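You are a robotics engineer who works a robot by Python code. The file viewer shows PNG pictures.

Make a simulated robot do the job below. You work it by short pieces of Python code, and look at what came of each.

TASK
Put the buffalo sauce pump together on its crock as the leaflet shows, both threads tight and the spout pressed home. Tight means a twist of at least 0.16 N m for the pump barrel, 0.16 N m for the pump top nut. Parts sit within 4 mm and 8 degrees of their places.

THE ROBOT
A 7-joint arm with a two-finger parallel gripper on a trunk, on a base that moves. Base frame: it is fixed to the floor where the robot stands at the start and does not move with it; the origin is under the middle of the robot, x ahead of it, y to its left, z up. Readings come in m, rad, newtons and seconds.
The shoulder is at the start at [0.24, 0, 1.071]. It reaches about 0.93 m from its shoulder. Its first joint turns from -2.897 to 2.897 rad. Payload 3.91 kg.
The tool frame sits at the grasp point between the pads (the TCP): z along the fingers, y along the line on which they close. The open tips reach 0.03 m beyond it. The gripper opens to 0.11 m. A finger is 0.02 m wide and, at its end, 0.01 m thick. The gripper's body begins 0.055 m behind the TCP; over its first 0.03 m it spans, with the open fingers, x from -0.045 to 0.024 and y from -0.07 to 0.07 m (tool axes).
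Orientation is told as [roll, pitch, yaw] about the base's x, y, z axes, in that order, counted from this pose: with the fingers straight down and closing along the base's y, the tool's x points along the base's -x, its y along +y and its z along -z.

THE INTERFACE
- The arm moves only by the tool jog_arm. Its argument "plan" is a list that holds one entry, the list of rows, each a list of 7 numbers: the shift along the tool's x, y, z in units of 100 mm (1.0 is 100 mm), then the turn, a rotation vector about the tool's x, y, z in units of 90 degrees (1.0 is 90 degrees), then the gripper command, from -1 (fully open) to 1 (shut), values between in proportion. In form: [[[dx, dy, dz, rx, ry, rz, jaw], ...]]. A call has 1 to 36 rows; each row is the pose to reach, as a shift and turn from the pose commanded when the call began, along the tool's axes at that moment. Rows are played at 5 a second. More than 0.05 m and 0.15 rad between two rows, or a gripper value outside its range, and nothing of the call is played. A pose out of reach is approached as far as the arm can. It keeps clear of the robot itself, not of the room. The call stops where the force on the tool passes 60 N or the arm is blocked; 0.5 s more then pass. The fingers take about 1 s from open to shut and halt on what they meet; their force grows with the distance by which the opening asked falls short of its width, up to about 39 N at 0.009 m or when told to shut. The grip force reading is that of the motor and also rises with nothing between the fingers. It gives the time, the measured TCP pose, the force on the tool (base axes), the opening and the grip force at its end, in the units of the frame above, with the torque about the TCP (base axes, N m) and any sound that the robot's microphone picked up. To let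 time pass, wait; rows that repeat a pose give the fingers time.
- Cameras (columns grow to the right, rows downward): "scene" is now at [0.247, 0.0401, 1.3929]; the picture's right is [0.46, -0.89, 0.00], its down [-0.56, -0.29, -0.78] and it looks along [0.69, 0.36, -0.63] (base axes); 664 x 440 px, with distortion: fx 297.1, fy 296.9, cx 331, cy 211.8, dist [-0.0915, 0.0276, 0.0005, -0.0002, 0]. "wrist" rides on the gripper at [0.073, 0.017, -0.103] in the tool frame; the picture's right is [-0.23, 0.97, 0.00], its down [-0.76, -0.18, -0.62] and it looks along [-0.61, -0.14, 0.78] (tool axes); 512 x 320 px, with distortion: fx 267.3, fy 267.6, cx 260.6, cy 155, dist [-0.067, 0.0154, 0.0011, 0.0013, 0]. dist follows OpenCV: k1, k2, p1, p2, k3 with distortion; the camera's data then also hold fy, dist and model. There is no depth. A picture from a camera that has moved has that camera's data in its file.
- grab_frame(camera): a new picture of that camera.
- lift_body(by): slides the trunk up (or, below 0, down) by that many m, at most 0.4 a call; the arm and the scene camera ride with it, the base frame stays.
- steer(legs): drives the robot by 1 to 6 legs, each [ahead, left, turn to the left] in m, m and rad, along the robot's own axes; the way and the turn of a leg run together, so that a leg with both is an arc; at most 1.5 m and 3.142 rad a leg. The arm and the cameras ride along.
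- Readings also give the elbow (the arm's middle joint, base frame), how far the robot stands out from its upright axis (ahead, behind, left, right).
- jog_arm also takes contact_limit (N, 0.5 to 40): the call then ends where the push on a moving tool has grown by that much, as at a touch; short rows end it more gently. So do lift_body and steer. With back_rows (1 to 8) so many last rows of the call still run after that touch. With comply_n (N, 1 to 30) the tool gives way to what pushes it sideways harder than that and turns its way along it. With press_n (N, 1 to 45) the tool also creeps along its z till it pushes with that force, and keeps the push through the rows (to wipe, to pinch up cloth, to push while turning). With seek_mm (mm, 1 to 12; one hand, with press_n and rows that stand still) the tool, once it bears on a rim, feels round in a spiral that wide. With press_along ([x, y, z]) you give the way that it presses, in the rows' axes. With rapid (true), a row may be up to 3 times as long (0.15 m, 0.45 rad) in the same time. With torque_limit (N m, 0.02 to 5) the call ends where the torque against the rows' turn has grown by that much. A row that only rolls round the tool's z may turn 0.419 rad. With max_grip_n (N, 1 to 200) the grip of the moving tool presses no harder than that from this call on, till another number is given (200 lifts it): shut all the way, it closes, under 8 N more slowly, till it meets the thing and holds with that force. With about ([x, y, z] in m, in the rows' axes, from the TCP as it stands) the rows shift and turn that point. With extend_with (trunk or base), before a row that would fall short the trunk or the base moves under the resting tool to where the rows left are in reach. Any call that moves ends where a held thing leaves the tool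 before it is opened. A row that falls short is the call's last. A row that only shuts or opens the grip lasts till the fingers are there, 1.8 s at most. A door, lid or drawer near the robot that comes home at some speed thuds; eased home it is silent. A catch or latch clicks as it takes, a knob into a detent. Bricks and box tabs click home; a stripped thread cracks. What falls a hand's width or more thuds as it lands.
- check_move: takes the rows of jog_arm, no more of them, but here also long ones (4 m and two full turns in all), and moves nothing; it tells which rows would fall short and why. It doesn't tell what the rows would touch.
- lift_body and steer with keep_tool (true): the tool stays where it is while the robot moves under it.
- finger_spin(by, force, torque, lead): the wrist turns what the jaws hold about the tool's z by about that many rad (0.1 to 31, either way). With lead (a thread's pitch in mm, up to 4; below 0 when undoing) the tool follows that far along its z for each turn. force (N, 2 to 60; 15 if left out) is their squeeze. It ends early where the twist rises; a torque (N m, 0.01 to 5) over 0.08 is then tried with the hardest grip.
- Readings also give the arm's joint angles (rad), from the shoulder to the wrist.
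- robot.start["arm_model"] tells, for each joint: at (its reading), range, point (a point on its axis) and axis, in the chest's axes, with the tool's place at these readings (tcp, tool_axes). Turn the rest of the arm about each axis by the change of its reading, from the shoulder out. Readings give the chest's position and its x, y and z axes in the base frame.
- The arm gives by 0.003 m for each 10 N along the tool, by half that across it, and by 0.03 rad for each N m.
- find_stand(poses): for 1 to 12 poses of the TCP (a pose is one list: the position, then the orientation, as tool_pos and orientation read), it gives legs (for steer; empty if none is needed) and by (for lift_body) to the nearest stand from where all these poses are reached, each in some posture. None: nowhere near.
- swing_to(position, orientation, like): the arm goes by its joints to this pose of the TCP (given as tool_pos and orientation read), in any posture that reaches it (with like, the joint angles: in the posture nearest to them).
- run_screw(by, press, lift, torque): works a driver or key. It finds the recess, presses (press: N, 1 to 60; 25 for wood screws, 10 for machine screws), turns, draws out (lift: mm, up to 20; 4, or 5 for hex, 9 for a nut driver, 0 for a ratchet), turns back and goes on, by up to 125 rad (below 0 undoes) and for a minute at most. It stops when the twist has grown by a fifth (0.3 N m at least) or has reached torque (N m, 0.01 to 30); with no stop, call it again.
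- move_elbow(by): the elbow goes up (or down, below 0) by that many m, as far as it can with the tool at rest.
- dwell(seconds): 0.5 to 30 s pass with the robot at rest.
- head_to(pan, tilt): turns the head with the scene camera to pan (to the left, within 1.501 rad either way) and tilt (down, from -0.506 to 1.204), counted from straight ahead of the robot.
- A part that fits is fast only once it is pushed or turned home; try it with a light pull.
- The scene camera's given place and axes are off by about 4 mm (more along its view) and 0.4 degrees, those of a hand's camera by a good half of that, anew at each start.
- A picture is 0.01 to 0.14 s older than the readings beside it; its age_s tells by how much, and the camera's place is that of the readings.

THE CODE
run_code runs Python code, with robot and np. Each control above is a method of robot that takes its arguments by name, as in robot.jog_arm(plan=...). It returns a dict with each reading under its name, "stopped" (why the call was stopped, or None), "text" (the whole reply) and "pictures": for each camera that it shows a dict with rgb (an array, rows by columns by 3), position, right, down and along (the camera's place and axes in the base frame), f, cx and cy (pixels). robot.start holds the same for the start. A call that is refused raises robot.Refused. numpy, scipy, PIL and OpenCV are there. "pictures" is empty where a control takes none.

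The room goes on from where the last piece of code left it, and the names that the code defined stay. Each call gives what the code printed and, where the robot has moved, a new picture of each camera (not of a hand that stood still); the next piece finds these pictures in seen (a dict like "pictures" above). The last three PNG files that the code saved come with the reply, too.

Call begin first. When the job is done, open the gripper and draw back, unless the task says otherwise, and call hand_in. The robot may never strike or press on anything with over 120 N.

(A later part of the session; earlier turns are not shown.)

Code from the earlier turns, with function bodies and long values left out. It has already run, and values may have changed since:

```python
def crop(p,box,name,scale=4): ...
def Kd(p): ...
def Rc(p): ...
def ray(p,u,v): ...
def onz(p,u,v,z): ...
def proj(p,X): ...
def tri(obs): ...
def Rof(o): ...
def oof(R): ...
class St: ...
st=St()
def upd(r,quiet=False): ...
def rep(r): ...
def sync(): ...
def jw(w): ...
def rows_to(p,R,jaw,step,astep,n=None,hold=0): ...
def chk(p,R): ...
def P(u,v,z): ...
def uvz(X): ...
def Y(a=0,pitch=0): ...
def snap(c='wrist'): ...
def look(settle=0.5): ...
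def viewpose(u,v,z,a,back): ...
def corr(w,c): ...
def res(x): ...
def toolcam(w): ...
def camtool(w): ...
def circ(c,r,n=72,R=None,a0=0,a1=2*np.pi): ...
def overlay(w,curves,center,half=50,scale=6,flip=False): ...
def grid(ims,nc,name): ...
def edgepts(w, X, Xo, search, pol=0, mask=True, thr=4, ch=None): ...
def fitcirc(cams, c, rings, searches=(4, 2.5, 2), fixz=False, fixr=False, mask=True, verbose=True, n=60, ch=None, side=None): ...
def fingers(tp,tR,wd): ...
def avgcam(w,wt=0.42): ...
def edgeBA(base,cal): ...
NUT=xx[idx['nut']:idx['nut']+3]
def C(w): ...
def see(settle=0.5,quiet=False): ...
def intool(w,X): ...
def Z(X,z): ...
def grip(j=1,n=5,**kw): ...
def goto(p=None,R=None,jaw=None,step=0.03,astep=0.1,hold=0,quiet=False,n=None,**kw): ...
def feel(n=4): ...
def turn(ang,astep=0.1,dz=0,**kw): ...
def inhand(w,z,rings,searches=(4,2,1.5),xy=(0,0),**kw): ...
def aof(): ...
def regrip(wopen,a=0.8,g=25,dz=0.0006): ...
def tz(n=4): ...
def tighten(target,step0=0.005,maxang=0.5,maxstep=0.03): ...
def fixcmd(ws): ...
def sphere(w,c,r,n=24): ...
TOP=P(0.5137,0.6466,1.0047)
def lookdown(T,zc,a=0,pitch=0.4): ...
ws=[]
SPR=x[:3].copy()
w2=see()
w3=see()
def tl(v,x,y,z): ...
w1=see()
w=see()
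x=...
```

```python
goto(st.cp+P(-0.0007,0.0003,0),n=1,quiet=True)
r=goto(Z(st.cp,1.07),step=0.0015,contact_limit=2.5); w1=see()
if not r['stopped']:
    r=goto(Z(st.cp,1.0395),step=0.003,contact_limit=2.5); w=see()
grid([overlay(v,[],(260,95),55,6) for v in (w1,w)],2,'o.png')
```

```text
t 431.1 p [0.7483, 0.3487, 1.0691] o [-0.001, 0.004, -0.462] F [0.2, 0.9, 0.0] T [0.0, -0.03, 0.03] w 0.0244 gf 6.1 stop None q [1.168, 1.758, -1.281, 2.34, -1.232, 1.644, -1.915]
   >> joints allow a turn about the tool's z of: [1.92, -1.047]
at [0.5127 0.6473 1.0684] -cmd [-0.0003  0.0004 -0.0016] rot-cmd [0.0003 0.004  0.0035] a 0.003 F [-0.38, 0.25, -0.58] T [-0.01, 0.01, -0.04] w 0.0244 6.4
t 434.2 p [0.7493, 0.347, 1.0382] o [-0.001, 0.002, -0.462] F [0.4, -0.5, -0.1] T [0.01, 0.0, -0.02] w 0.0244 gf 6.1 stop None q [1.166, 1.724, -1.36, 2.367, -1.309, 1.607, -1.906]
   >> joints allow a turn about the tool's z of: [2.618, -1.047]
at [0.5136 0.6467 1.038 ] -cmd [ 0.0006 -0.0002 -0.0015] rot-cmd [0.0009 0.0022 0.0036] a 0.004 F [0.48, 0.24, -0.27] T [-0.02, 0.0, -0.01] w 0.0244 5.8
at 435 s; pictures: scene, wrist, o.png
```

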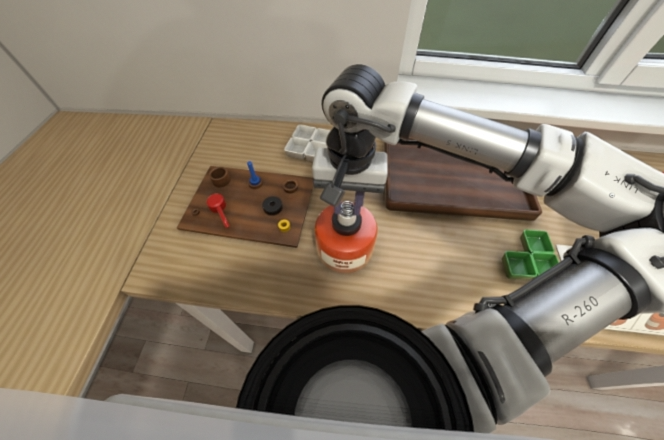

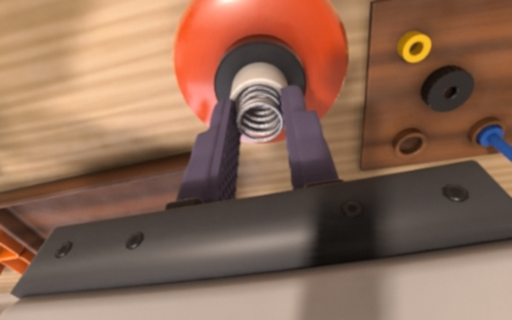

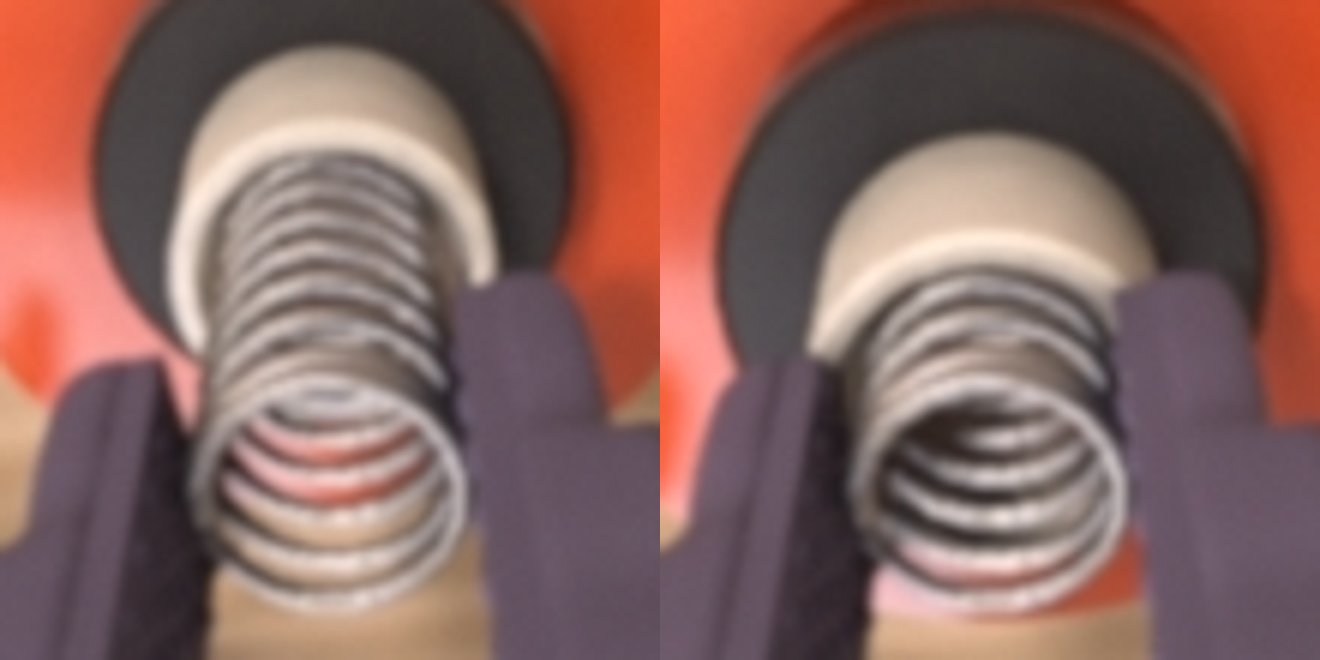

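```python
grip(jw(0.036),5); r=robot.dwell(seconds=1.0); upd(r); w0=see()
goto(Z(TOP,1.075),jaw=jw(0.06),step=0.015,quiet=True)
goto(jaw=-1,n=3,quiet=True); w1=see()
p,R=lookdown(TOP,1.19)
goto(p,R,jaw=-1,quiet=True); w=see()
grid([overlay(v,[],proj(v,TOP),36,8) for v in (w0,w1,w)],3,'o.png')
```

```text
t 436.3 p [0.7493, 0.347, 1.0384] o [-0.001, 0.002, -0.462] F [0.0, -0.5, -0.1] T [-0.06, -0.04, -0.02] w 0.0354 gf 0.1 stop None q [1.166, 1.724, -1.36, 2.365, -1.309, 1.607, -1.906]
   >> mean force: [0.07, -0.01, -0.17]
   >> joints allow a turn about the tool's z of: [2.618, -1.047]
t 437.3 p [0.7493, 0.347, 1.0384] o [-0.001, 0.002, -0.462] F [-0.9, 0.1, -0.3] T [-0.02, 0.0, 0.0] w 0.0354 gf 0.0 stop None q [1.166, 1.724, -1.36, 2.365, -1.309, 1.607, -1.906]
   >> mean force: [0.25, -0.02, 0.01]
at [0.5137 0.6467 1.0381] -cmd [ 0.0007 -0.0002 -0.0014] rot-cmd [0.0009 0.0022 0.0035] a 0.004 F [-0.12, -0.05, -0.12] T [0.0, 0.03, 0.0] w 0.0354 0.1
at [0.5157 0.6465 1.075 ] -cmd [ 0.002  -0.0001  0.    ] rot-cmd [0.0002 0.0023 0.0019] a 0.002 F [-0.55, 0.03, 0.08] T [-0.01, -0.02, 0.02] w 0.11 0.1
at [0.5404 0.6289 1.0659] -cmd [-0.0006 -0.0003 -0.0008] rot-cmd [ 0.0014 -0.0018  0.0043] a 0.005 F [-0.26, 0.04, -0.12] T [0.02, 0.0, -0.01] w 0.11 0.1
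at 442 s; pictures: scene, wrist, o.png
```

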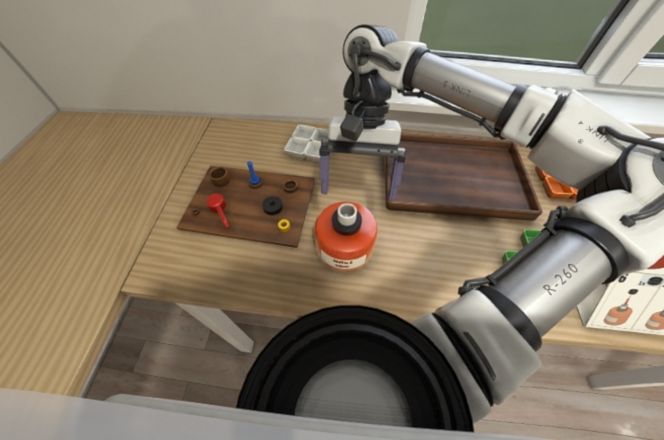

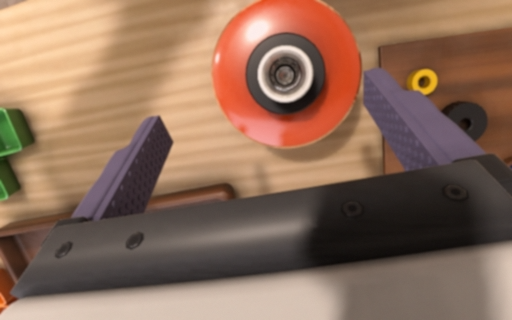

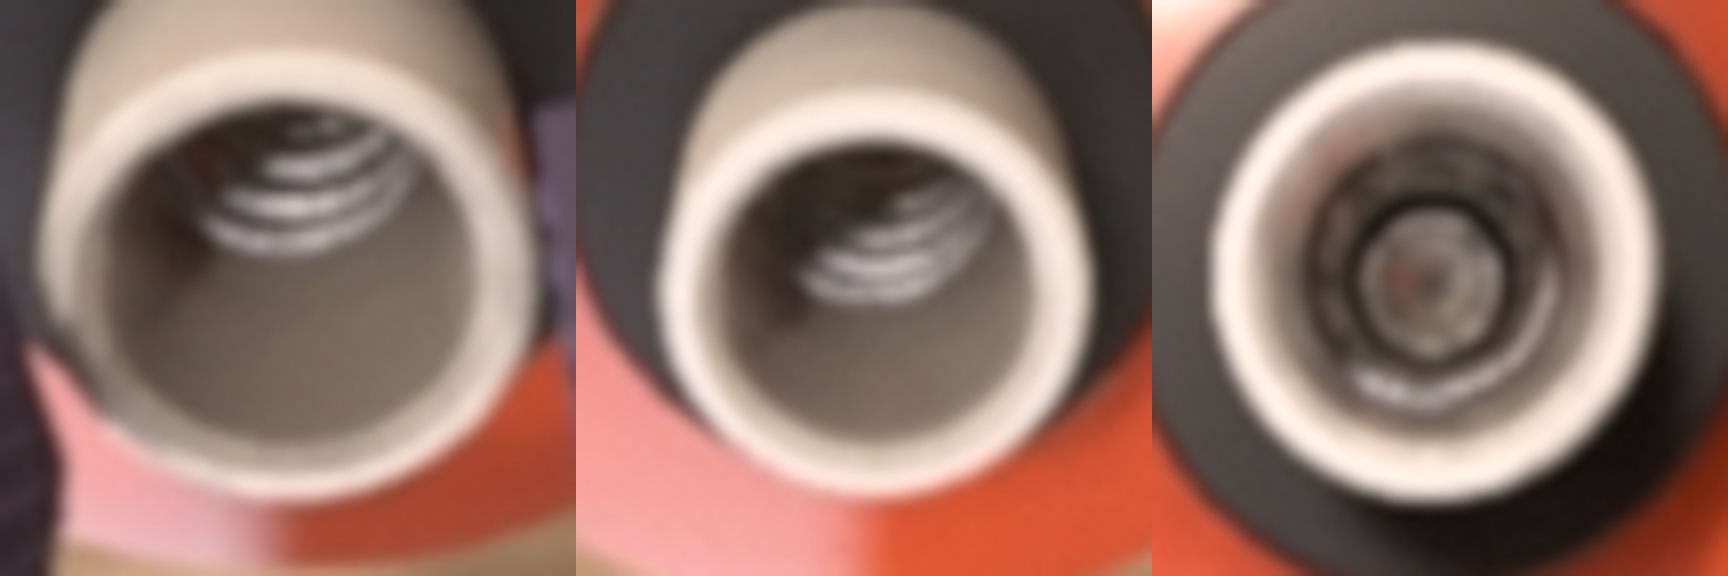

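```python
PIS=P(0.6755,0.8947,0.9455)
goto(P(0.62,0.78,1.08),Y(0),quiet=True)
ws=[]
su,sv,_=uvz(PIS)
for a,z,back,pitch in ((0,1.02,0,0),(0.9,1.02,0,0),(-1.0,1.02,0,0),(-2.2,1.02,0,0),(0.0,0.975,0.055,-0.5)):
    p,_=viewpose(su,sv,z,a,back); R=Y(a,pitch)
    if pitch: goto(P(su-0.03,sv,1.02),Y(0),astep=0.2,quiet=True)
    goto(p,R,astep=0.15,quiet=True); ws.append(see())
fixcmd(ws)
x=fitcirc(ws,PIS,[(0.0055,-1)],(2.5,2),side=(-1,0.3),ch=(-1,0,1),n=30)
hd=fitcirc(ws,Z(x[:3],0.884),[(0.0125,-1)],(3,2),side=(-0.6,0.2),ch=(-1,0,1))
grid([overlay(w,[circ(x[:3],x[3],16),circ(hd[:3],hd[3],24),circ(Z(hd,0.868),hd[3],24)],proj(w,PIS-[0,0,0.03]),55,5) for w in ws],3,'o.png')
```

```text
at [0.6765 0.8958 1.0203] -cmd [0.001  0.0011 0.0003] rot-cmd [ 0.0021  0.0002 -0.0008] a -0.001 F [0.03, -0.07, -0.12] T [0.0, 0.02, 0.0] w 0.11 0.1
at [0.6765 0.8947 1.0191] -cmd [ 0.001  -0.     -0.0009] rot-cmd [0.0023 0.0007 0.0002] a 0.9 F [0.27, -0.32, 0.13] T [0.01, -0.01, 0.02] w 0.11 0.1
at [0.6755 0.8947 1.0192] -cmd [-0.     -0.     -0.0008] rot-cmd [-0.0008  0.0004 -0.001 ] a -1.001 F [-0.01, -0.17, 0.33] T [0.01, -0.02, 0.01] w 0.11 0.1
at [0.6751 0.8958 1.0206] -cmd [-0.0004  0.0011  0.0006] rot-cmd [0.0011 0.0024 0.0034] a -2.197 F [-0.23, 0.15, 0.0] T [0.03, 0.0, -0.02] w 0.11 0.0
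Traceback (most recent call last):
  File "code52", line 8, in <module>
    if pitch: goto(P(su-0.03,sv,1.02),Y(0),astep=0.2,quiet=True)
              ~~~~^^^^^^^^^^^^^^^^^^^^^^^^^^^^^^^^^^^^^^^^^^^^^^
  File "code26", line 10, in goto
    r=robot.jog_arm(plan=[rows],**kw); upd(r,True)
Refused: row 1 steps farther than a row can; nothing moved
at 455 s; pictures: scene, wrist
```

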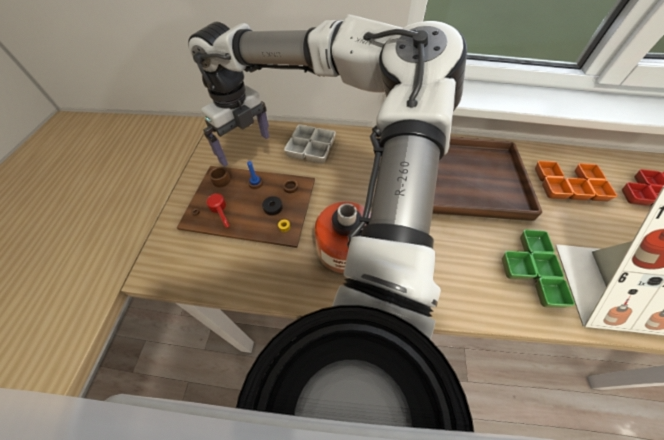

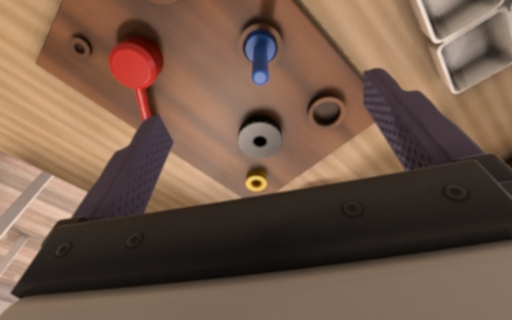

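```python
goto(P(su-0.03,sv,1.02),Y(0),astep=0.14,quiet=True)
goto(P(su-0.055,sv,0.975),Y(0,-0.5),astep=0.1,quiet=True); ws.append(see())
fixcmd(ws)
x=fitcirc(ws,PIS,[(0.0055,-1)],(2.5,2),side=(-1,0.3),ch=(-1,0,1),n=30)
hd=fitcirc(ws,Z(x[:3],0.884),[(0.0125,-1)],(3,2),side=(-0.6,0.2),ch=(-1,0,1))
grid([overlay(w,[circ(x[:3],x[3],16),circ(hd[:3],hd[3],24),circ(Z(hd,0.868),hd[3],24)],proj(w,PIS-[0,0,0.03]),55,5) for w in ws],3,'o.png')
```

```text
at [0.6209 0.8951 0.9743] -cmd [ 0.0004  0.0004 -0.0007] rot-cmd [ 0.0066 -0.0004  0.0015] a -0.002 F [0.16, 0.25, 0.18] T [0.04, 0.02, 0.02] w 0.11 0.0
fix [ 0.0004  0.0005 -0.0003] [0.0023 0.0007 0.0007]
c [0.6754 0.8951 0.9452] r [0.0056] n 90 mad 0.39
c [0.6753 0.8953 0.884 ] r [0.0138] n 80 mad 0.44
at 460 s; pictures: scene, wrist, o.png
```

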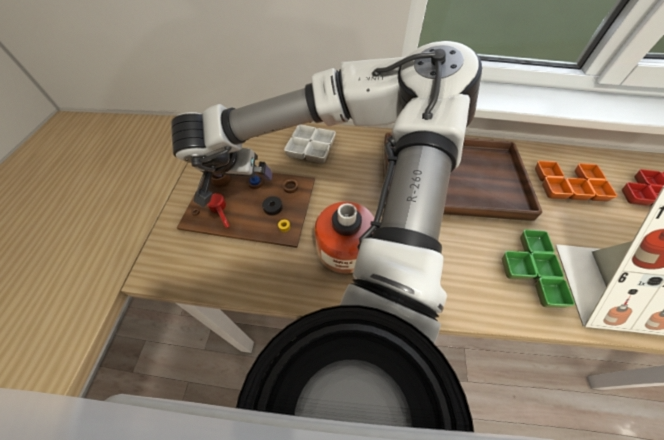

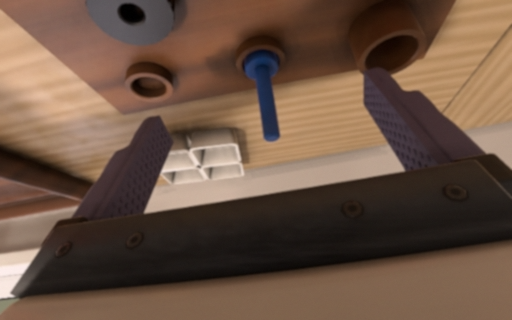

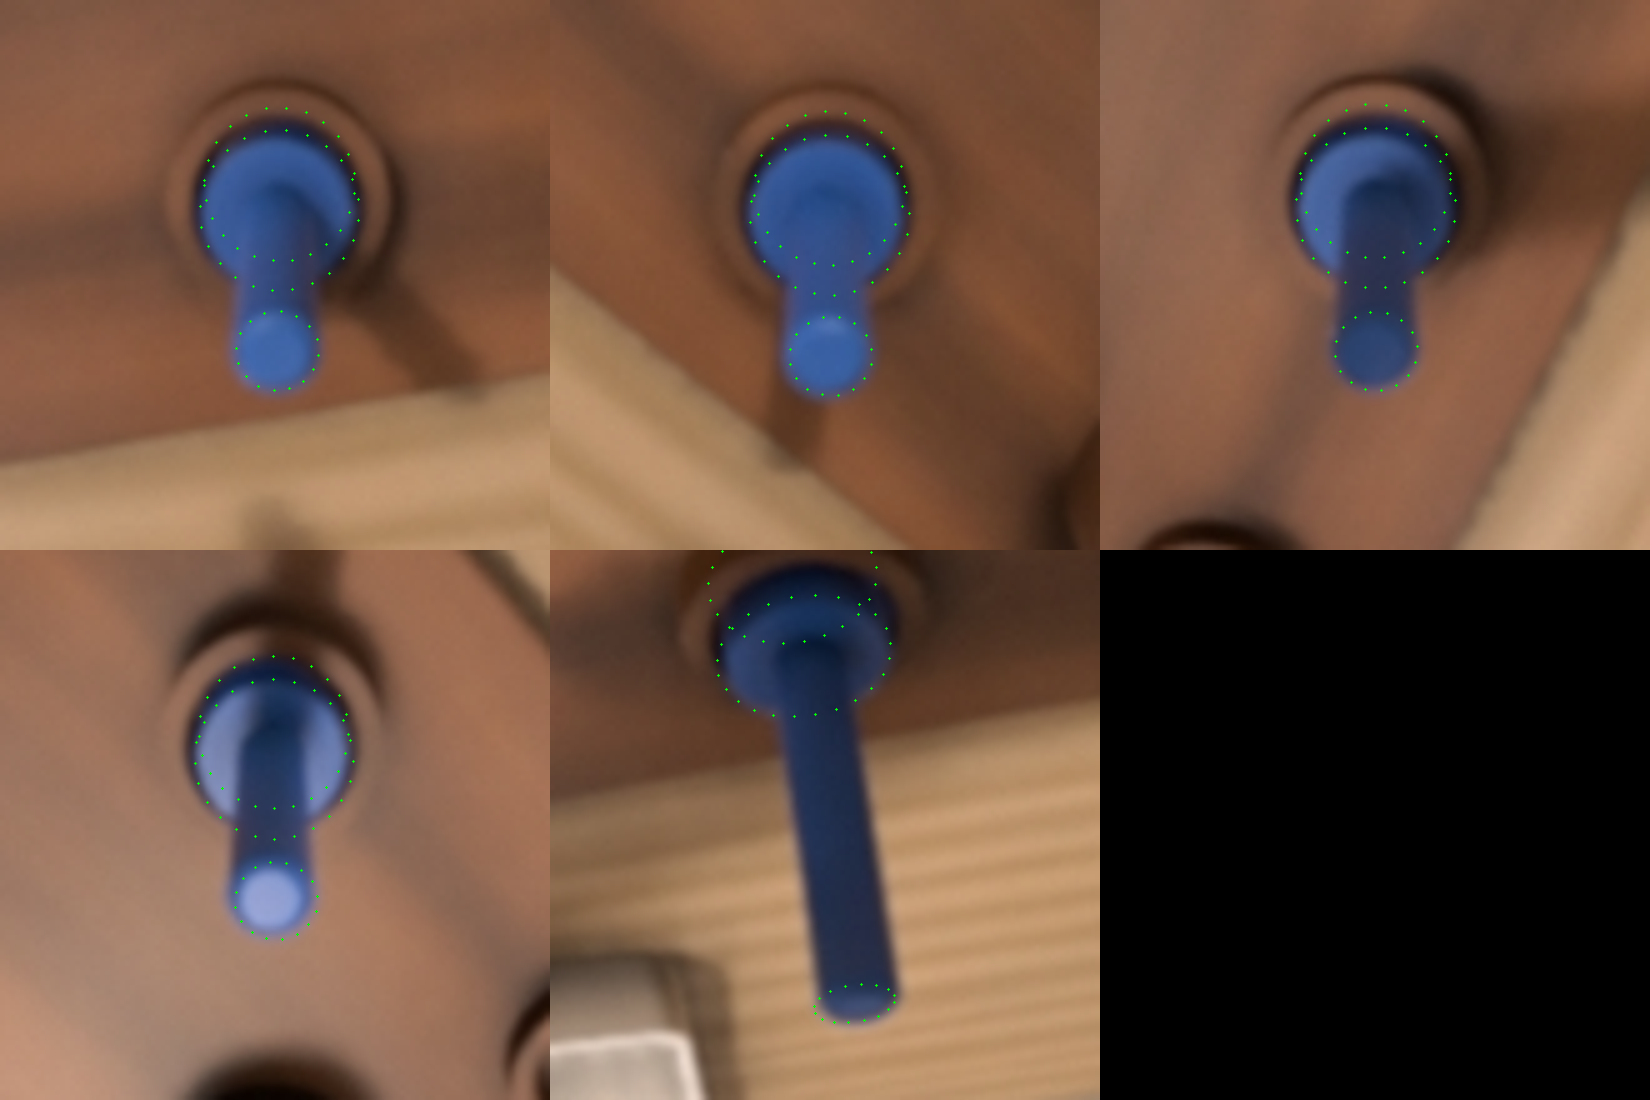

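```python
PIS=P(0.6754,0.8951,0.9455)
goto(P(su-0.03,sv,1.01),Y(0),astep=0.1,quiet=True)
goto(Z(PIS,1.0),Y(0),jaw=jw(0.03),quiet=True,hold=3)
goto(Z(PIS,0.952),step=0.008,contact_limit=3,quiet=True); w=see()
BL=(-1,0,1)
x=inhand(w,0.0066,[(0.0056,-1)],fixz=True,side=(-1,0.3),ch=BL,n=30)
hd=inhand(w,0.068,[(0.0135,-1)],fixz=True,side=(-0.6,0.2),ch=BL)
d=w['aR']@(intool(w,x[:3])*[1,1,0]); print(uvz(d))
goto(st.cp+0.7*d*[1,1,0],n=1,quiet=True)
grip(jw(0.019),3); grip(1,6,max_grip_n=15); w1=see()
goto(st.cp+[0,0,0.025],step=0.005,contact_limit=4,quiet=True); w2=see()
grid([overlay(v,[circ(tl(v,0,0,0.0066),0.0056,20,v['aR']),circ(tl(v,0,0,0.068),0.013,30,v['aR']),circ(tl(v,0,0,0.084),0.013,30,v['aR'])],(260,100),55,5) for v in (w,w1,w2)],3,'o.png')
```

```text
at [0.6746 0.8944 0.9512] -cmd [-0.0008 -0.0007 -0.0008] rot-cmd [-0.0011 -0.0011  0.001 ] a 0.001 F [0.08, 0.04, 0.09] T [0.02, -0.02, -0.03] w 0.0498 0.0
in tool [-0.0001  0.0008  0.0066] r [0.0057] world [0.6746 0.8952 0.9446]
in tool [0.0001 0.001  0.068 ] r [0.0138] world [0.6745 0.8953 0.8832]
[ 0.0001  0.0008 -0.    ]
t 468.8 p [1.0041, 0.4972, 0.9507] o [0.0, -0.002, -0.463] F [0.1, -0.2, 0.4] T [0.0, -0.01, 0.0] w 0.023 gf 0.2 stop None q [0.3, 1.698, -1.705, 1.585, -1.445, 1.435, -1.857]
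   >> mean force: [0.1, -0.03, 0.13]
   >> joints allow a turn about the tool's z of: [5.061, -1.047]
t 470.8 p [1.0041, 0.4972, 0.9507] o [0.0, -0.002, -0.463] F [-0.4, 0.2, 0.7] T [0.01, 0.01, -0.01] w 0.011 gf 14.2 stop None q [0.3, 1.698, -1.705, 1.585, -1.445, 1.435, -1.857]
   >> mean force: [0.2, -0.13, -0.07]
   >> joints allow a turn about the tool's z of: [5.061, -1.047]
at [0.6744 0.8953 0.9509] -cmd [-0.001  -0.0004 -0.0011] rot-cmd [-0.0011 -0.0011  0.0021] a 0.002 F [-0.06, -0.17, -0.49] T [-0.01, -0.01, 0.02] w 0.011 13.5
at [0.6747 0.895  0.9771] -cmd [-0.0007 -0.0007  0.0001] rot-cmd [-0.0005 -0.0024  0.0022] a 0.002 F [-0.19, -0.56, -0.12] T [-0.01, 0.0, 0.01] w 0.011 14.0
at 473 s; pictures: scene, wrist, o.png
```

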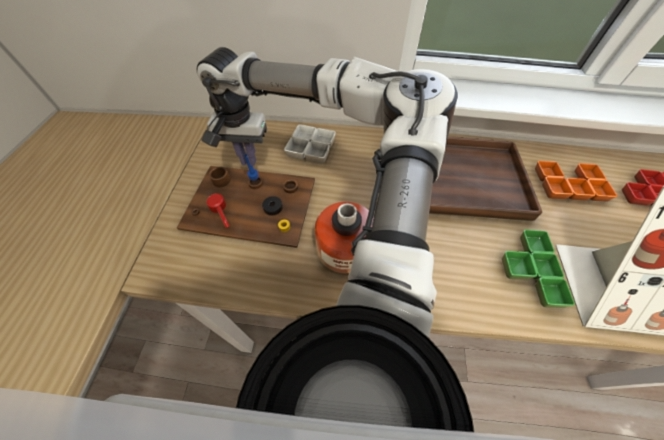

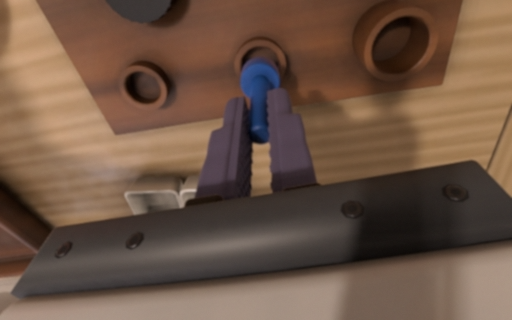

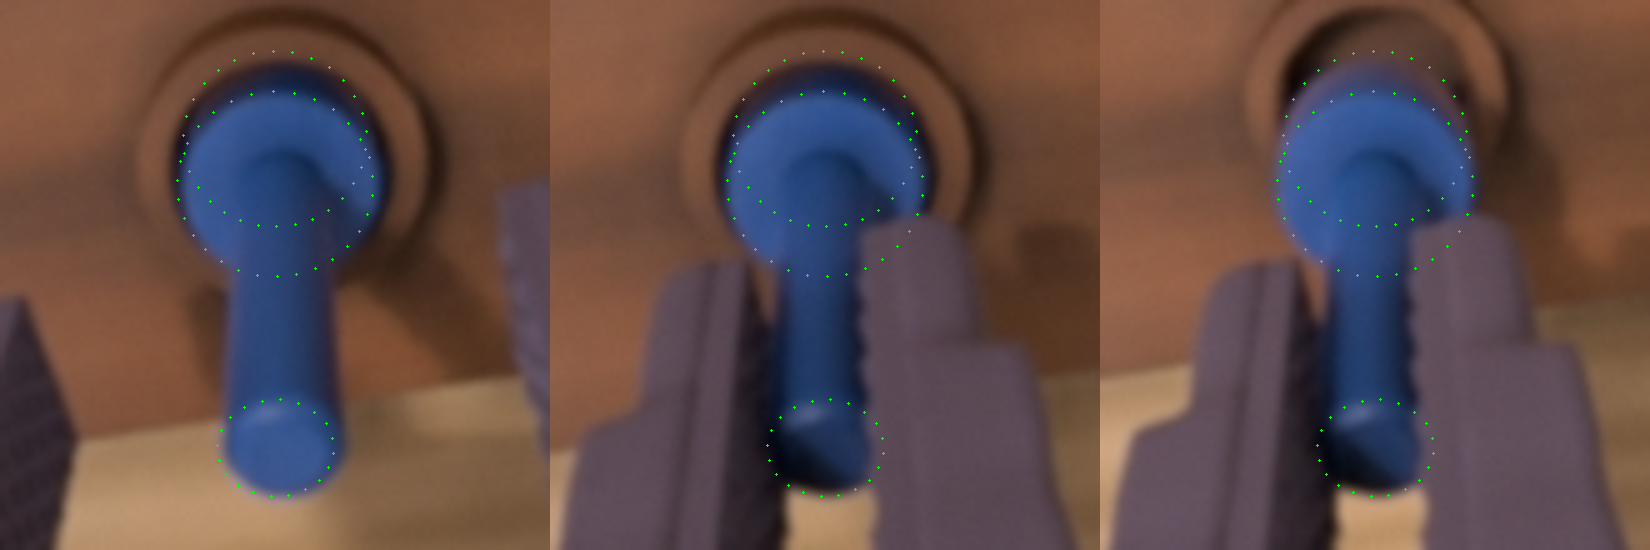

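```python
goto(Z(st.cp,1.12),step=0.018,quiet=True)
goto(Z(TOP,1.12),Y(0),step=0.02,quiet=True); w1=see()
goto(Z(TOP,1.092),step=0.005,contact_limit=2.5,quiet=True); w=see()
for v in (w1,w):
    x=fitcirc([v],TOP,[(0.0177,-1),(0.0134,1)],(2.5,2),fixz=True,fixr=True,mask=False,side=(0.1,1)); print('bore',intool(v,x[:3]).round(4))
    hd=inhand(v,0.0675,[(0.013,-1)],fixz=True,side=(-0.6,0.3),ch=BL)
grid([overlay(v,[circ(tl(v,0,0,0.083),0.013,30,v['aR']),circ(TOP,0.0134,40)],(260,75),45,8) for v in (w1,w)],2,'o.png')
```

```text
at [0.5141 0.6462 1.1209] -cmd [ 0.0004 -0.0004  0.0009] rot-cmd [-0.0006 -0.0016  0.0018] a 0.002 F [0.12, -0.33, -0.41] T [0.0, -0.01, 0.01] w 0.011 14.1
at [0.5131 0.6464 1.0924] -cmd [-0.0006 -0.0002  0.0004] rot-cmd [-0.0003 -0.0019  0.0023] a 0.002 F [0.25, -0.54, -0.51] T [0.0, 0.01, 0.01] w 0.011 13.6
c [0.5147 0.6463 1.0047] r [0.0177 0.0134] n 58 mad 0.23
bore [-0.0004  0.      0.1162]
in tool [0.0001 0.0001 0.0675] r [0.0129] world [0.5141 0.6464 1.0534]
c [0.5125 0.6467 1.0047] r [0.0177 0.0134] n 57 mad 0.46
bore [0.0007 0.0002 0.0877]
in tool [-0.0002  0.0001  0.0675] r [0.0129] world [0.5134 0.6465 1.0249]
at 481 s; pictures: scene, wrist, o.png
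```

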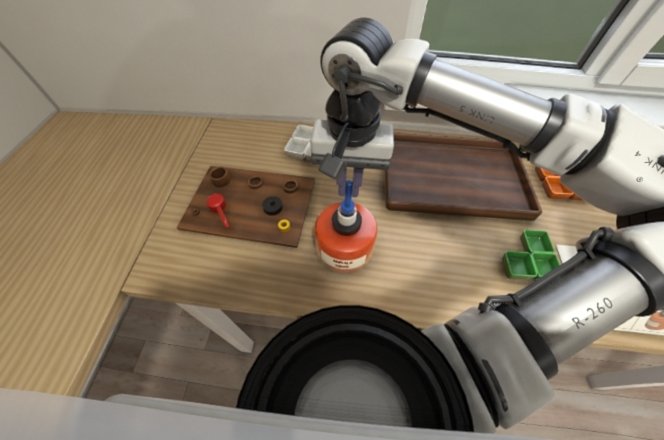

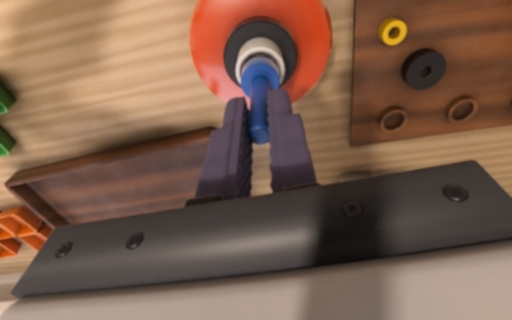

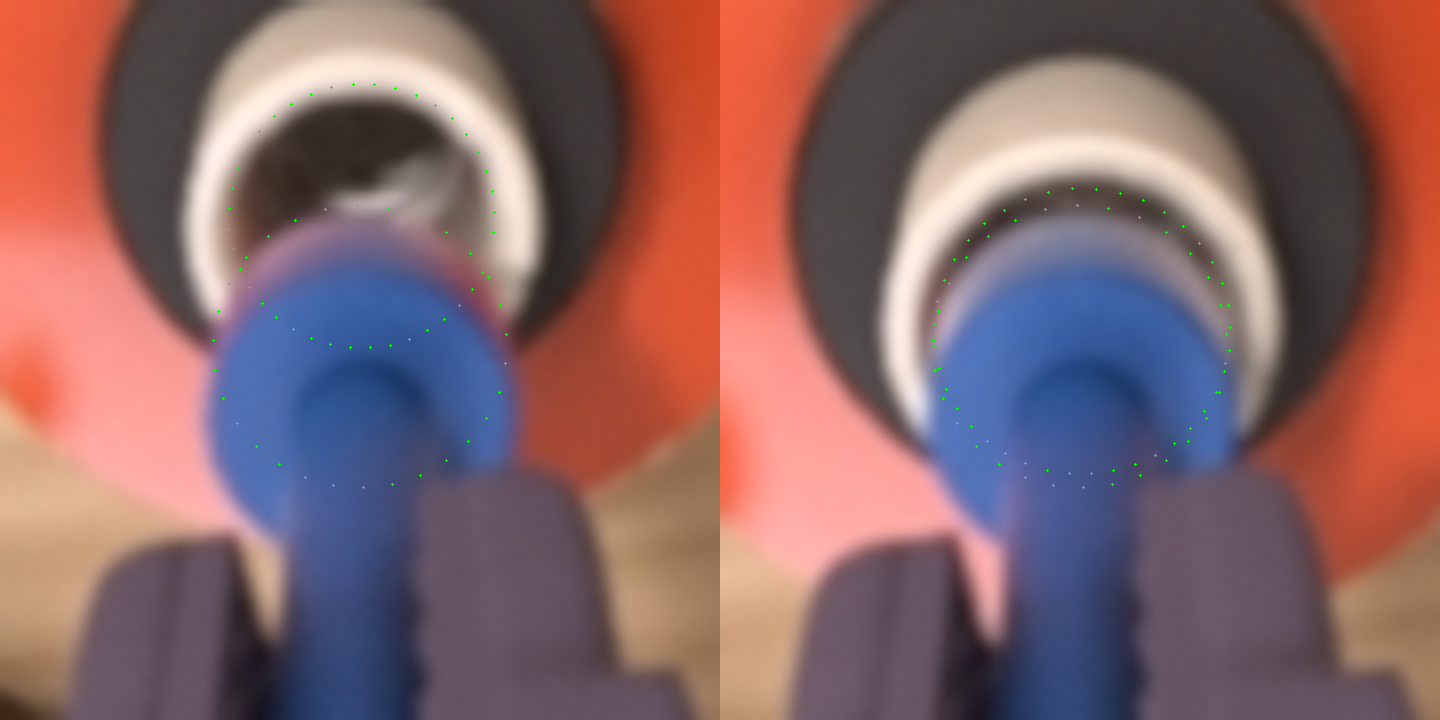

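```python
goto(st.cp+P(-0.0005,0.0001,0),n=1,quiet=True)
r=goto(Z(st.cp,1.078),step=0.001,contact_limit=2.5); w1=see(); w=w1
if not r['stopped']:
    for z in (1.07,1.066,1.063,1.060,1.057):
        r=goto(Z(st.cp,z),step=0.0015,contact_limit=2.5,quiet=True); f,t=feel(2)
        if r['stopped'] or f[2]>0.8: break
    w=see()
grid([overlay(v,[],(260,95),55,6) for v in (w1,w)],2,'o.png')
```

```text
t 484.9 p [0.748, 0.3466, 1.0789] o [0.002, -0.002, -0.463] F [0.0, 0.2, -0.8] T [0.01, -0.02, 0.0] w 0.011 gf 13.6 stop None q [1.173, 1.773, -1.258, 2.332, -1.21, 1.649, -1.92]
   >> joints allow a turn about the tool's z of: [1.745, -1.047]
at [0.513  0.6451 1.0792] -cmd [-0.0002 -0.0016  0.0012] rot-cmd [-0.001  -0.0014  0.0012] a 0.001 F [0.4, 0.06, 0.23] T [0.01, 0.01, -0.02] w 0.011 13.9
p [0.5132 0.646  1.0705] F uvz [ 0.01 -0.33 -0.16] T uvz [0.002 0.007 0.   ]
p [0.5127 0.6473 1.0665] F uvz [-0.17  0.05 -0.12] T uvz [ 0.002 -0.016  0.02 ]
t 491.1 p [0.7483, 0.347, 1.0644] o [0.0, -0.002, -0.463] F [0.9, -0.5, 0.3] T [0.03, 0.01, -0.02] w 0.011 gf 13.9 stop stopped in row 3: the force on the tool changed by as much as was asked; the commanded pose now lies on the row's line, as far along as the tool got q [1.173, 1.758, -1.295, 2.346, -1.246, 1.632, -1.915]
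   >> joints allow a turn about the tool's z of: [2.094, -1.047]
   >> stopped in row 3: the force on the tool changed by as much as was asked; the commanded pose now lies on the row's line, as far along as the tool got
p [0.5132 0.6457 1.0644] F uvz [ 0.04  0.17 -0.18] T uvz [ 0.009 -0.007 -0.005]
at [0.5133 0.646  1.0636] -cmd [ 0.0001 -0.0007 -0.0008] rot-cmd [-0.0004 -0.0004  0.0019] a 0.002 F [0.08, -0.18, 0.23] T [-0.04, 0.0, 0.0] w 0.011 13.7
at 493 s; pictures: scene, wrist, o.png
```

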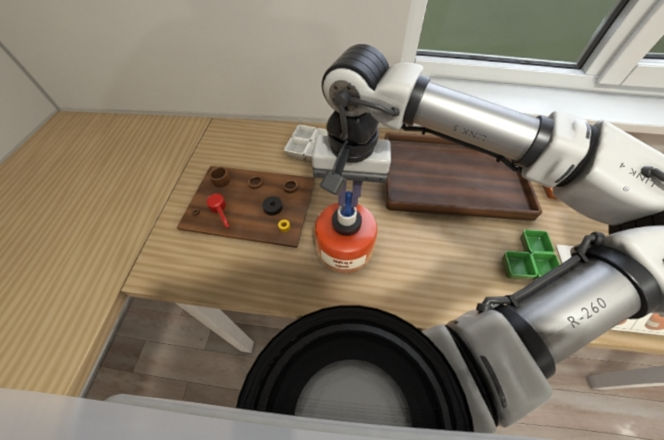

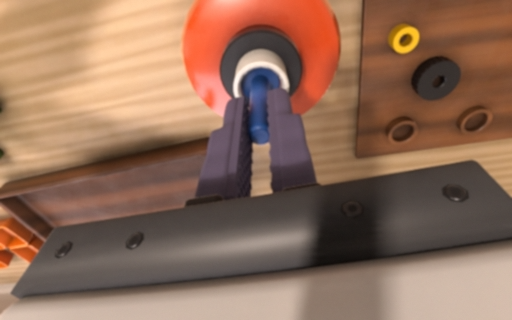

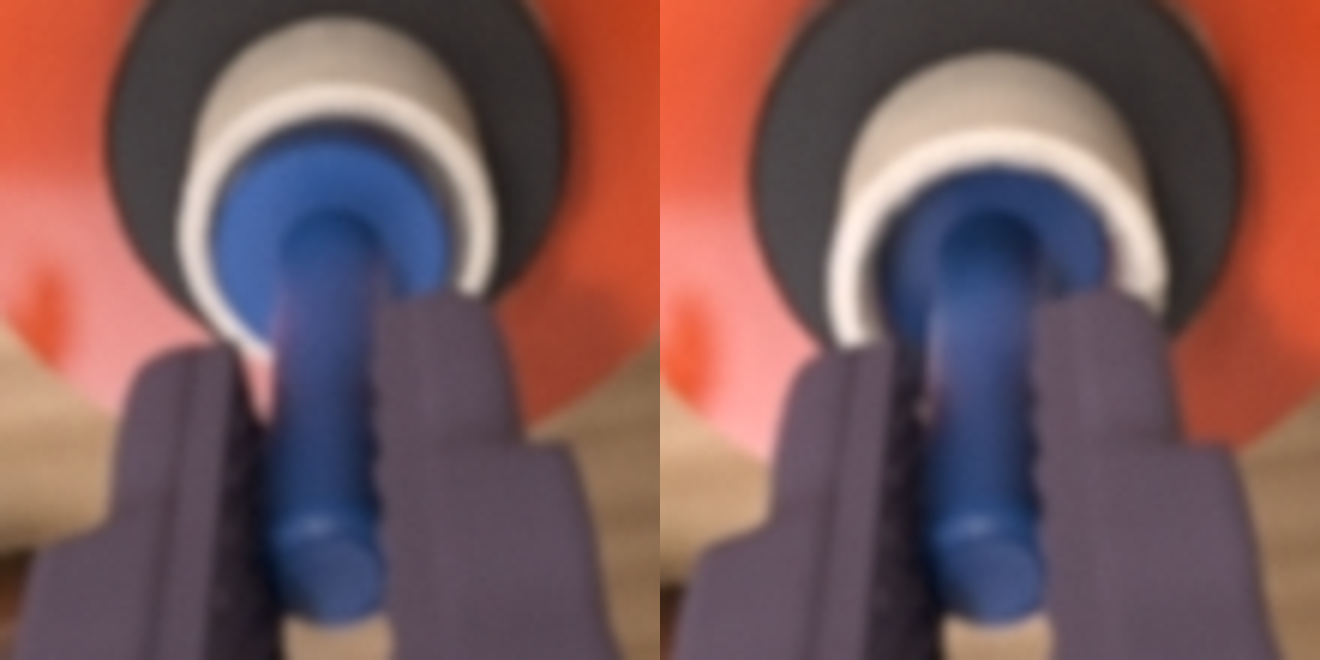

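```python
z0=st.cp[2]
goto(st.cp+P(0,0.0004,0),n=1,quiet=True)
for d in (0.001,0.002,0.003,0.005):
    goto(Z(st.cp,z0-d),n=2,quiet=True); f,t=feel(2)
    if f[2]>5: break
goto(Z(st.cp,z0),n=3,quiet=True); feel(1)
```

```text
p [0.5138 0.6467 1.0634] F uvz [ 0.03 -0.65  2.48] T uvz [-0.078  0.011 -0.01 ]
p [0.5139 0.6468 1.0634] F uvz [ 0.06 -0.59  2.82] T uvz [-0.045 -0.011  0.01 ]
p [0.5139 0.6466 1.0634] F uvz [-0.39 -0.45  5.  ] T uvz [0.002 0.007 0.01 ]
p [0.5138 0.6465 1.0634] F uvz [-0.13 -0.32 10.4 ] T uvz [-0.04   0.047 -0.02 ]
p [0.5131 0.6469 1.0653] F uvz [ 0.04  0.05 -0.16] T uvz [ 0.045 -0.022  0.01 ]
at 501 s; pictures: scene, wrist
```

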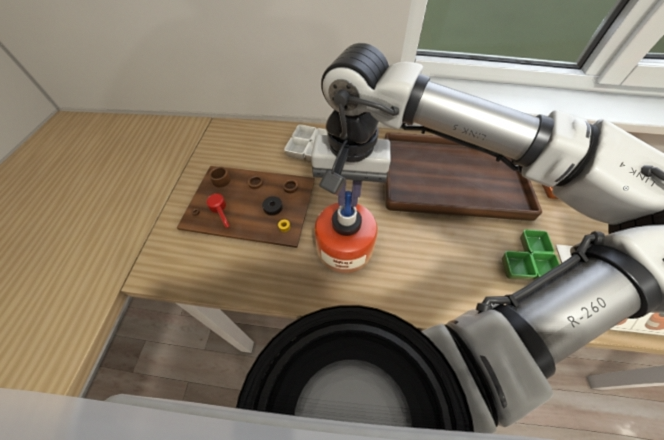

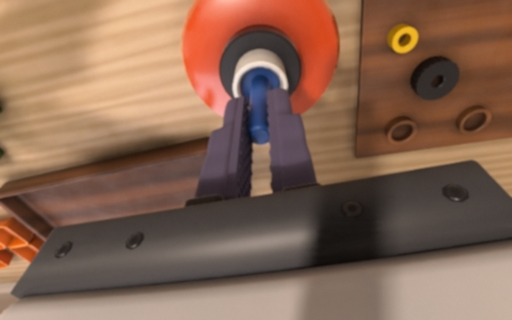

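```python
goto(Z(st.cp,z0-0.0008),n=2,quiet=True); feel(1)
grip(jw(0.03),5)
goto(Z(st.cp,1.105),step=0.01,quiet=True)
goto(jaw=-1,n=4,quiet=True)
STEM=Z(TOP,1.0575)
ws=[]
for a in (0,0.85,-0.9,-1.8,-2.7):
    goto(Z(TOP,1.115),Y(a),astep=0.14,quiet=True); ws.append(see())
fixcmd(ws)
x=fitcirc(ws,STEM,[(0.0056,-1)],(3,2),side=(-1,0.3),ch=BL,n=30); STEM=x[:3].copy()
t=fitcirc(ws,TOP,[(0.0177,-1)],(2,2),side=(-0.8,0.3))
grid([overlay(w,[circ(x[:3],x[3],16),circ(t[:3],t[3],30)],proj(w,STEM-[0,0,0.03]),50,5) for w in ws],3,'o.png')
goto(Z(TOP,1.12),Y(0),astep=0.14,quiet=True)
```

```text
p [0.5131 0.647  1.0645] F uvz [ 0.02 -0.13 -0.65] T uvz [ 0.013 -0.004  0.02 ]
t 503.3 p [0.7488, 0.3481, 1.0645] o [0.001, -0.002, -0.464] F [0.4, 0.4, -0.1] T [0.04, 0.01, 0.0] w 0.0301 gf 0.1 stop None q [1.171, 1.758, -1.295, 2.346, -1.246, 1.632, -1.913]
   >> mean force: [0.03, 0.1, 0.01]
   >> joints allow a turn about the tool's z of: [2.094, -1.047]
at [0.5136 0.6454 1.1154] -cmd [-0.0001 -0.0012  0.0004] rot-cmd [ 0.0005 -0.0025  0.0011] a 0.001 F [-0.32, 0.27, 0.1] T [0.01, -0.05, -0.01] w 0.1101 0.1
at [0.5137 0.6456 1.1152] -cmd [ 0.     -0.001   0.0002] rot-cmd [-0.0011 -0.0017 -0.0025] a 0.847 F [0.5, 0.21, 0.39] T [-0.02, -0.03, 0.02] w 0.1101 0.1
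at [0.5133 0.6465 1.1153] -cmd [-0.0004 -0.0001  0.0003] rot-cmd [-0.0013  0.0013 -0.0004] a -0.9 F [0.17, 0.21, -0.18] T [0.0, -0.02, 0.01] w 0.1101 0.1
at [0.5135 0.6461 1.1159] -cmd [-0.0002 -0.0005  0.0009] rot-cmd [-0.0032  0.     -0.0027] a -1.803 F [-0.02, 0.04, 0.15] T [0.02, -0.03, 0.02] w 0.1101 0.1
at [0.5128 0.6472 1.116 ] -cmd [-0.0009  0.0006  0.001 ] rot-cmd [ 0.0005  0.0027 -0.0016] a 3.582 F [-0.17, -0.13, -0.01] T [-0.03, 0.01, -0.03] w 0.1101 0.0
fix [-0.0003 -0.0005  0.0006] [-0.0009 -0.     -0.0012]
c [0.5141 0.6466 1.0564] r [0.0059] n 90 mad 0.31
c [0.5143 0.6466 1.0048] r [0.0179] n 119 mad 0.23
at 522 s; pictures: scene, wrist, o.png
```

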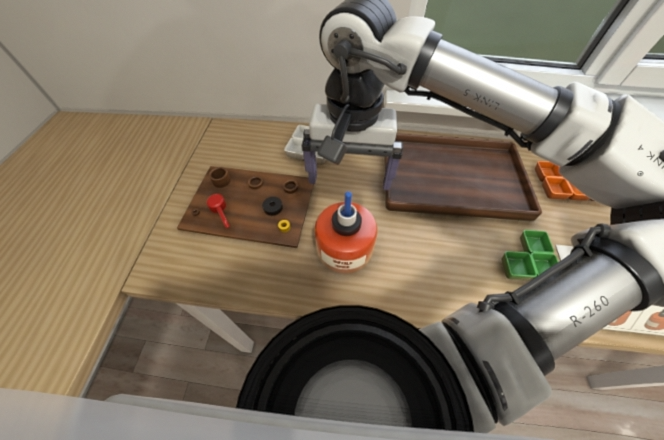

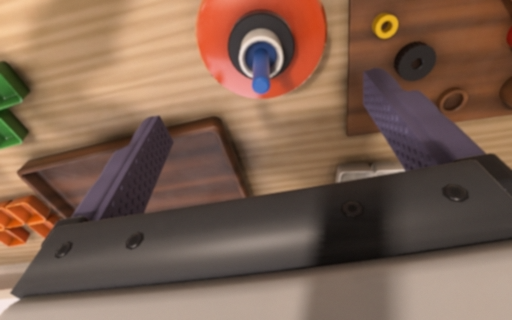

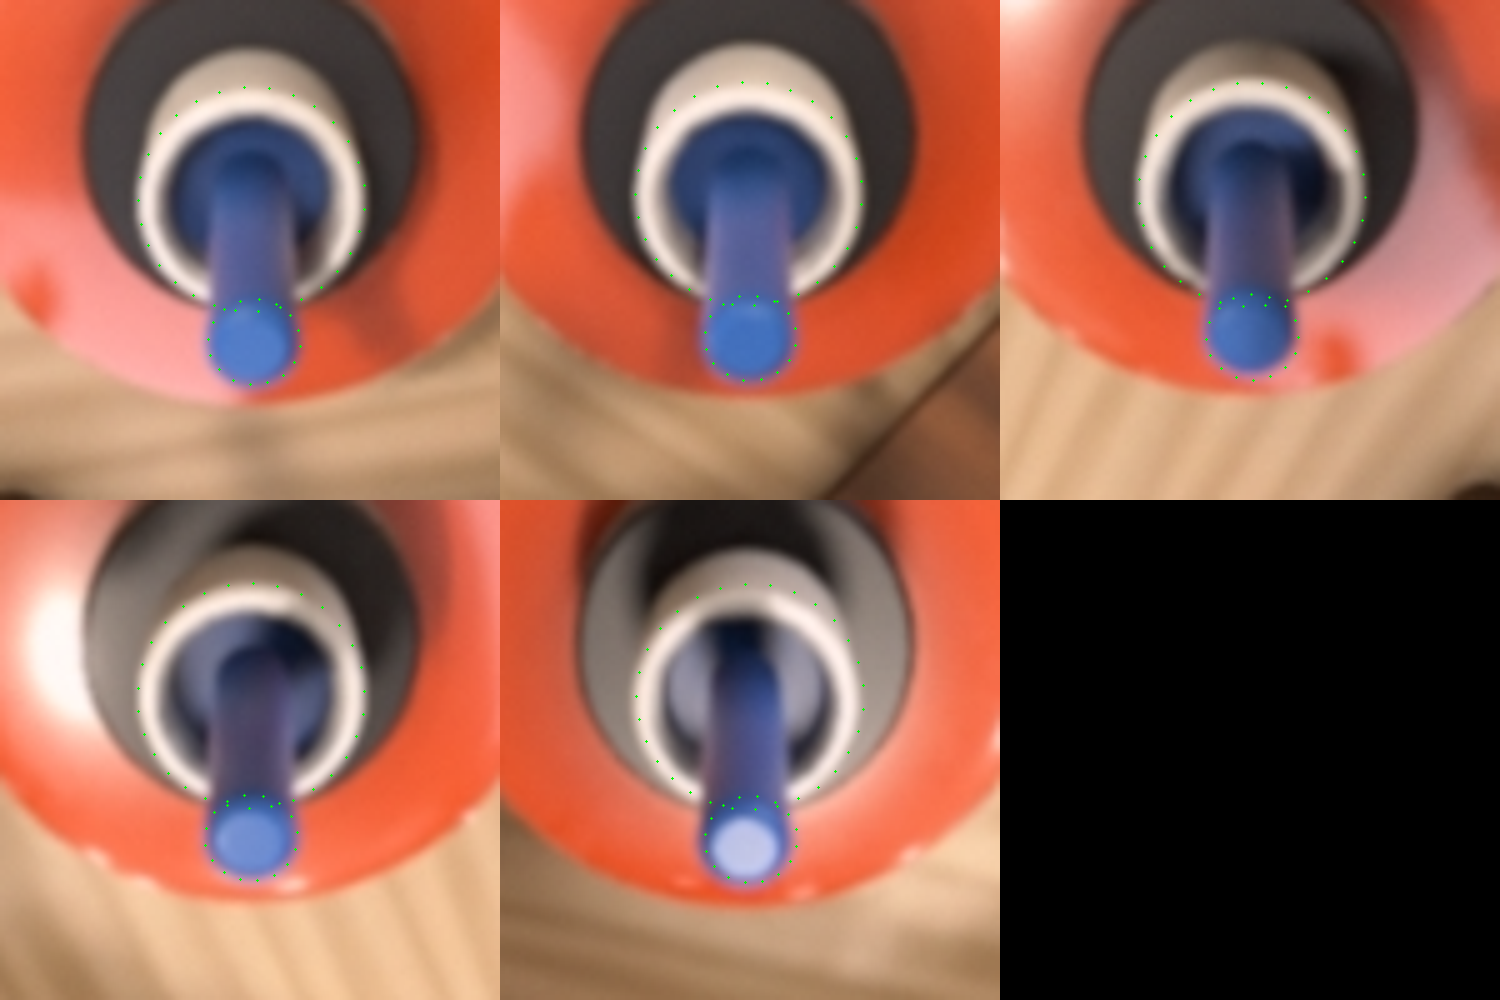

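```python
goto(Z(NUT,1.11),Y(0),jaw=jw(0.066),quiet=True)
goto(Z(NUT,0.96),Y(0),quiet=True,hold=2); w1=see()
goto(Z(NUT,0.9035),step=0.006,contact_limit=3,quiet=True); w=see()
for v in (w1,w):
    x=fitcirc([v],NUT,[(0.0238,0)],(3,2),fixz=True,mask=False,side=(-1,0.2)); print(intool(v,x[:3]).round(4))
    x2=fitcirc([v],NUT,[(0.0068,1)],(3,2),fixz=True,mask=False); print(intool(v,x2[:3]).round(4))
grid([overlay(v,[circ(NUT,0.0238,40),circ(NUT,0.0068,20)],proj(v,NUT),75,5) for v in (w1,w)],2,'o.png')
```

```text
at [0.6025 0.8299 0.9593] -cmd [ 0.0005 -0.0015 -0.0007] rot-cmd [-0.0021  0.0004 -0.0015] a -0.001 F [0.0, 0.21, -0.35] T [0.03, -0.04, 0.05] w 0.0661 0.2
at [0.6025 0.8316 0.9044] -cmd [0.0005 0.0003 0.0009] rot-cmd [-0.0011  0.001  -0.0007] a -0.001 F [-0.07, 0.25, -0.13] T [0.0, 0.01, 0.0] w 0.0661 0.0
c [0.6021 0.8313 0.8856] r [0.0238] n 25 mad 0.17
[0.0004 0.0016 0.0737]
c [0.602  0.8318 0.8856] r [0.0074] n 61 mad 0.28
[0.0005 0.0021 0.0737]
c [0.6023 0.8318 0.8856] r [0.0239] n 12 mad 0.11
[0.0001 0.0002 0.0188]
c [0.6018 0.8324 0.8856] r [0.0071] n 54 mad 0.3
[0.0007 0.0008 0.0188]
at 530 s; pictures: scene, wrist, o.png
```

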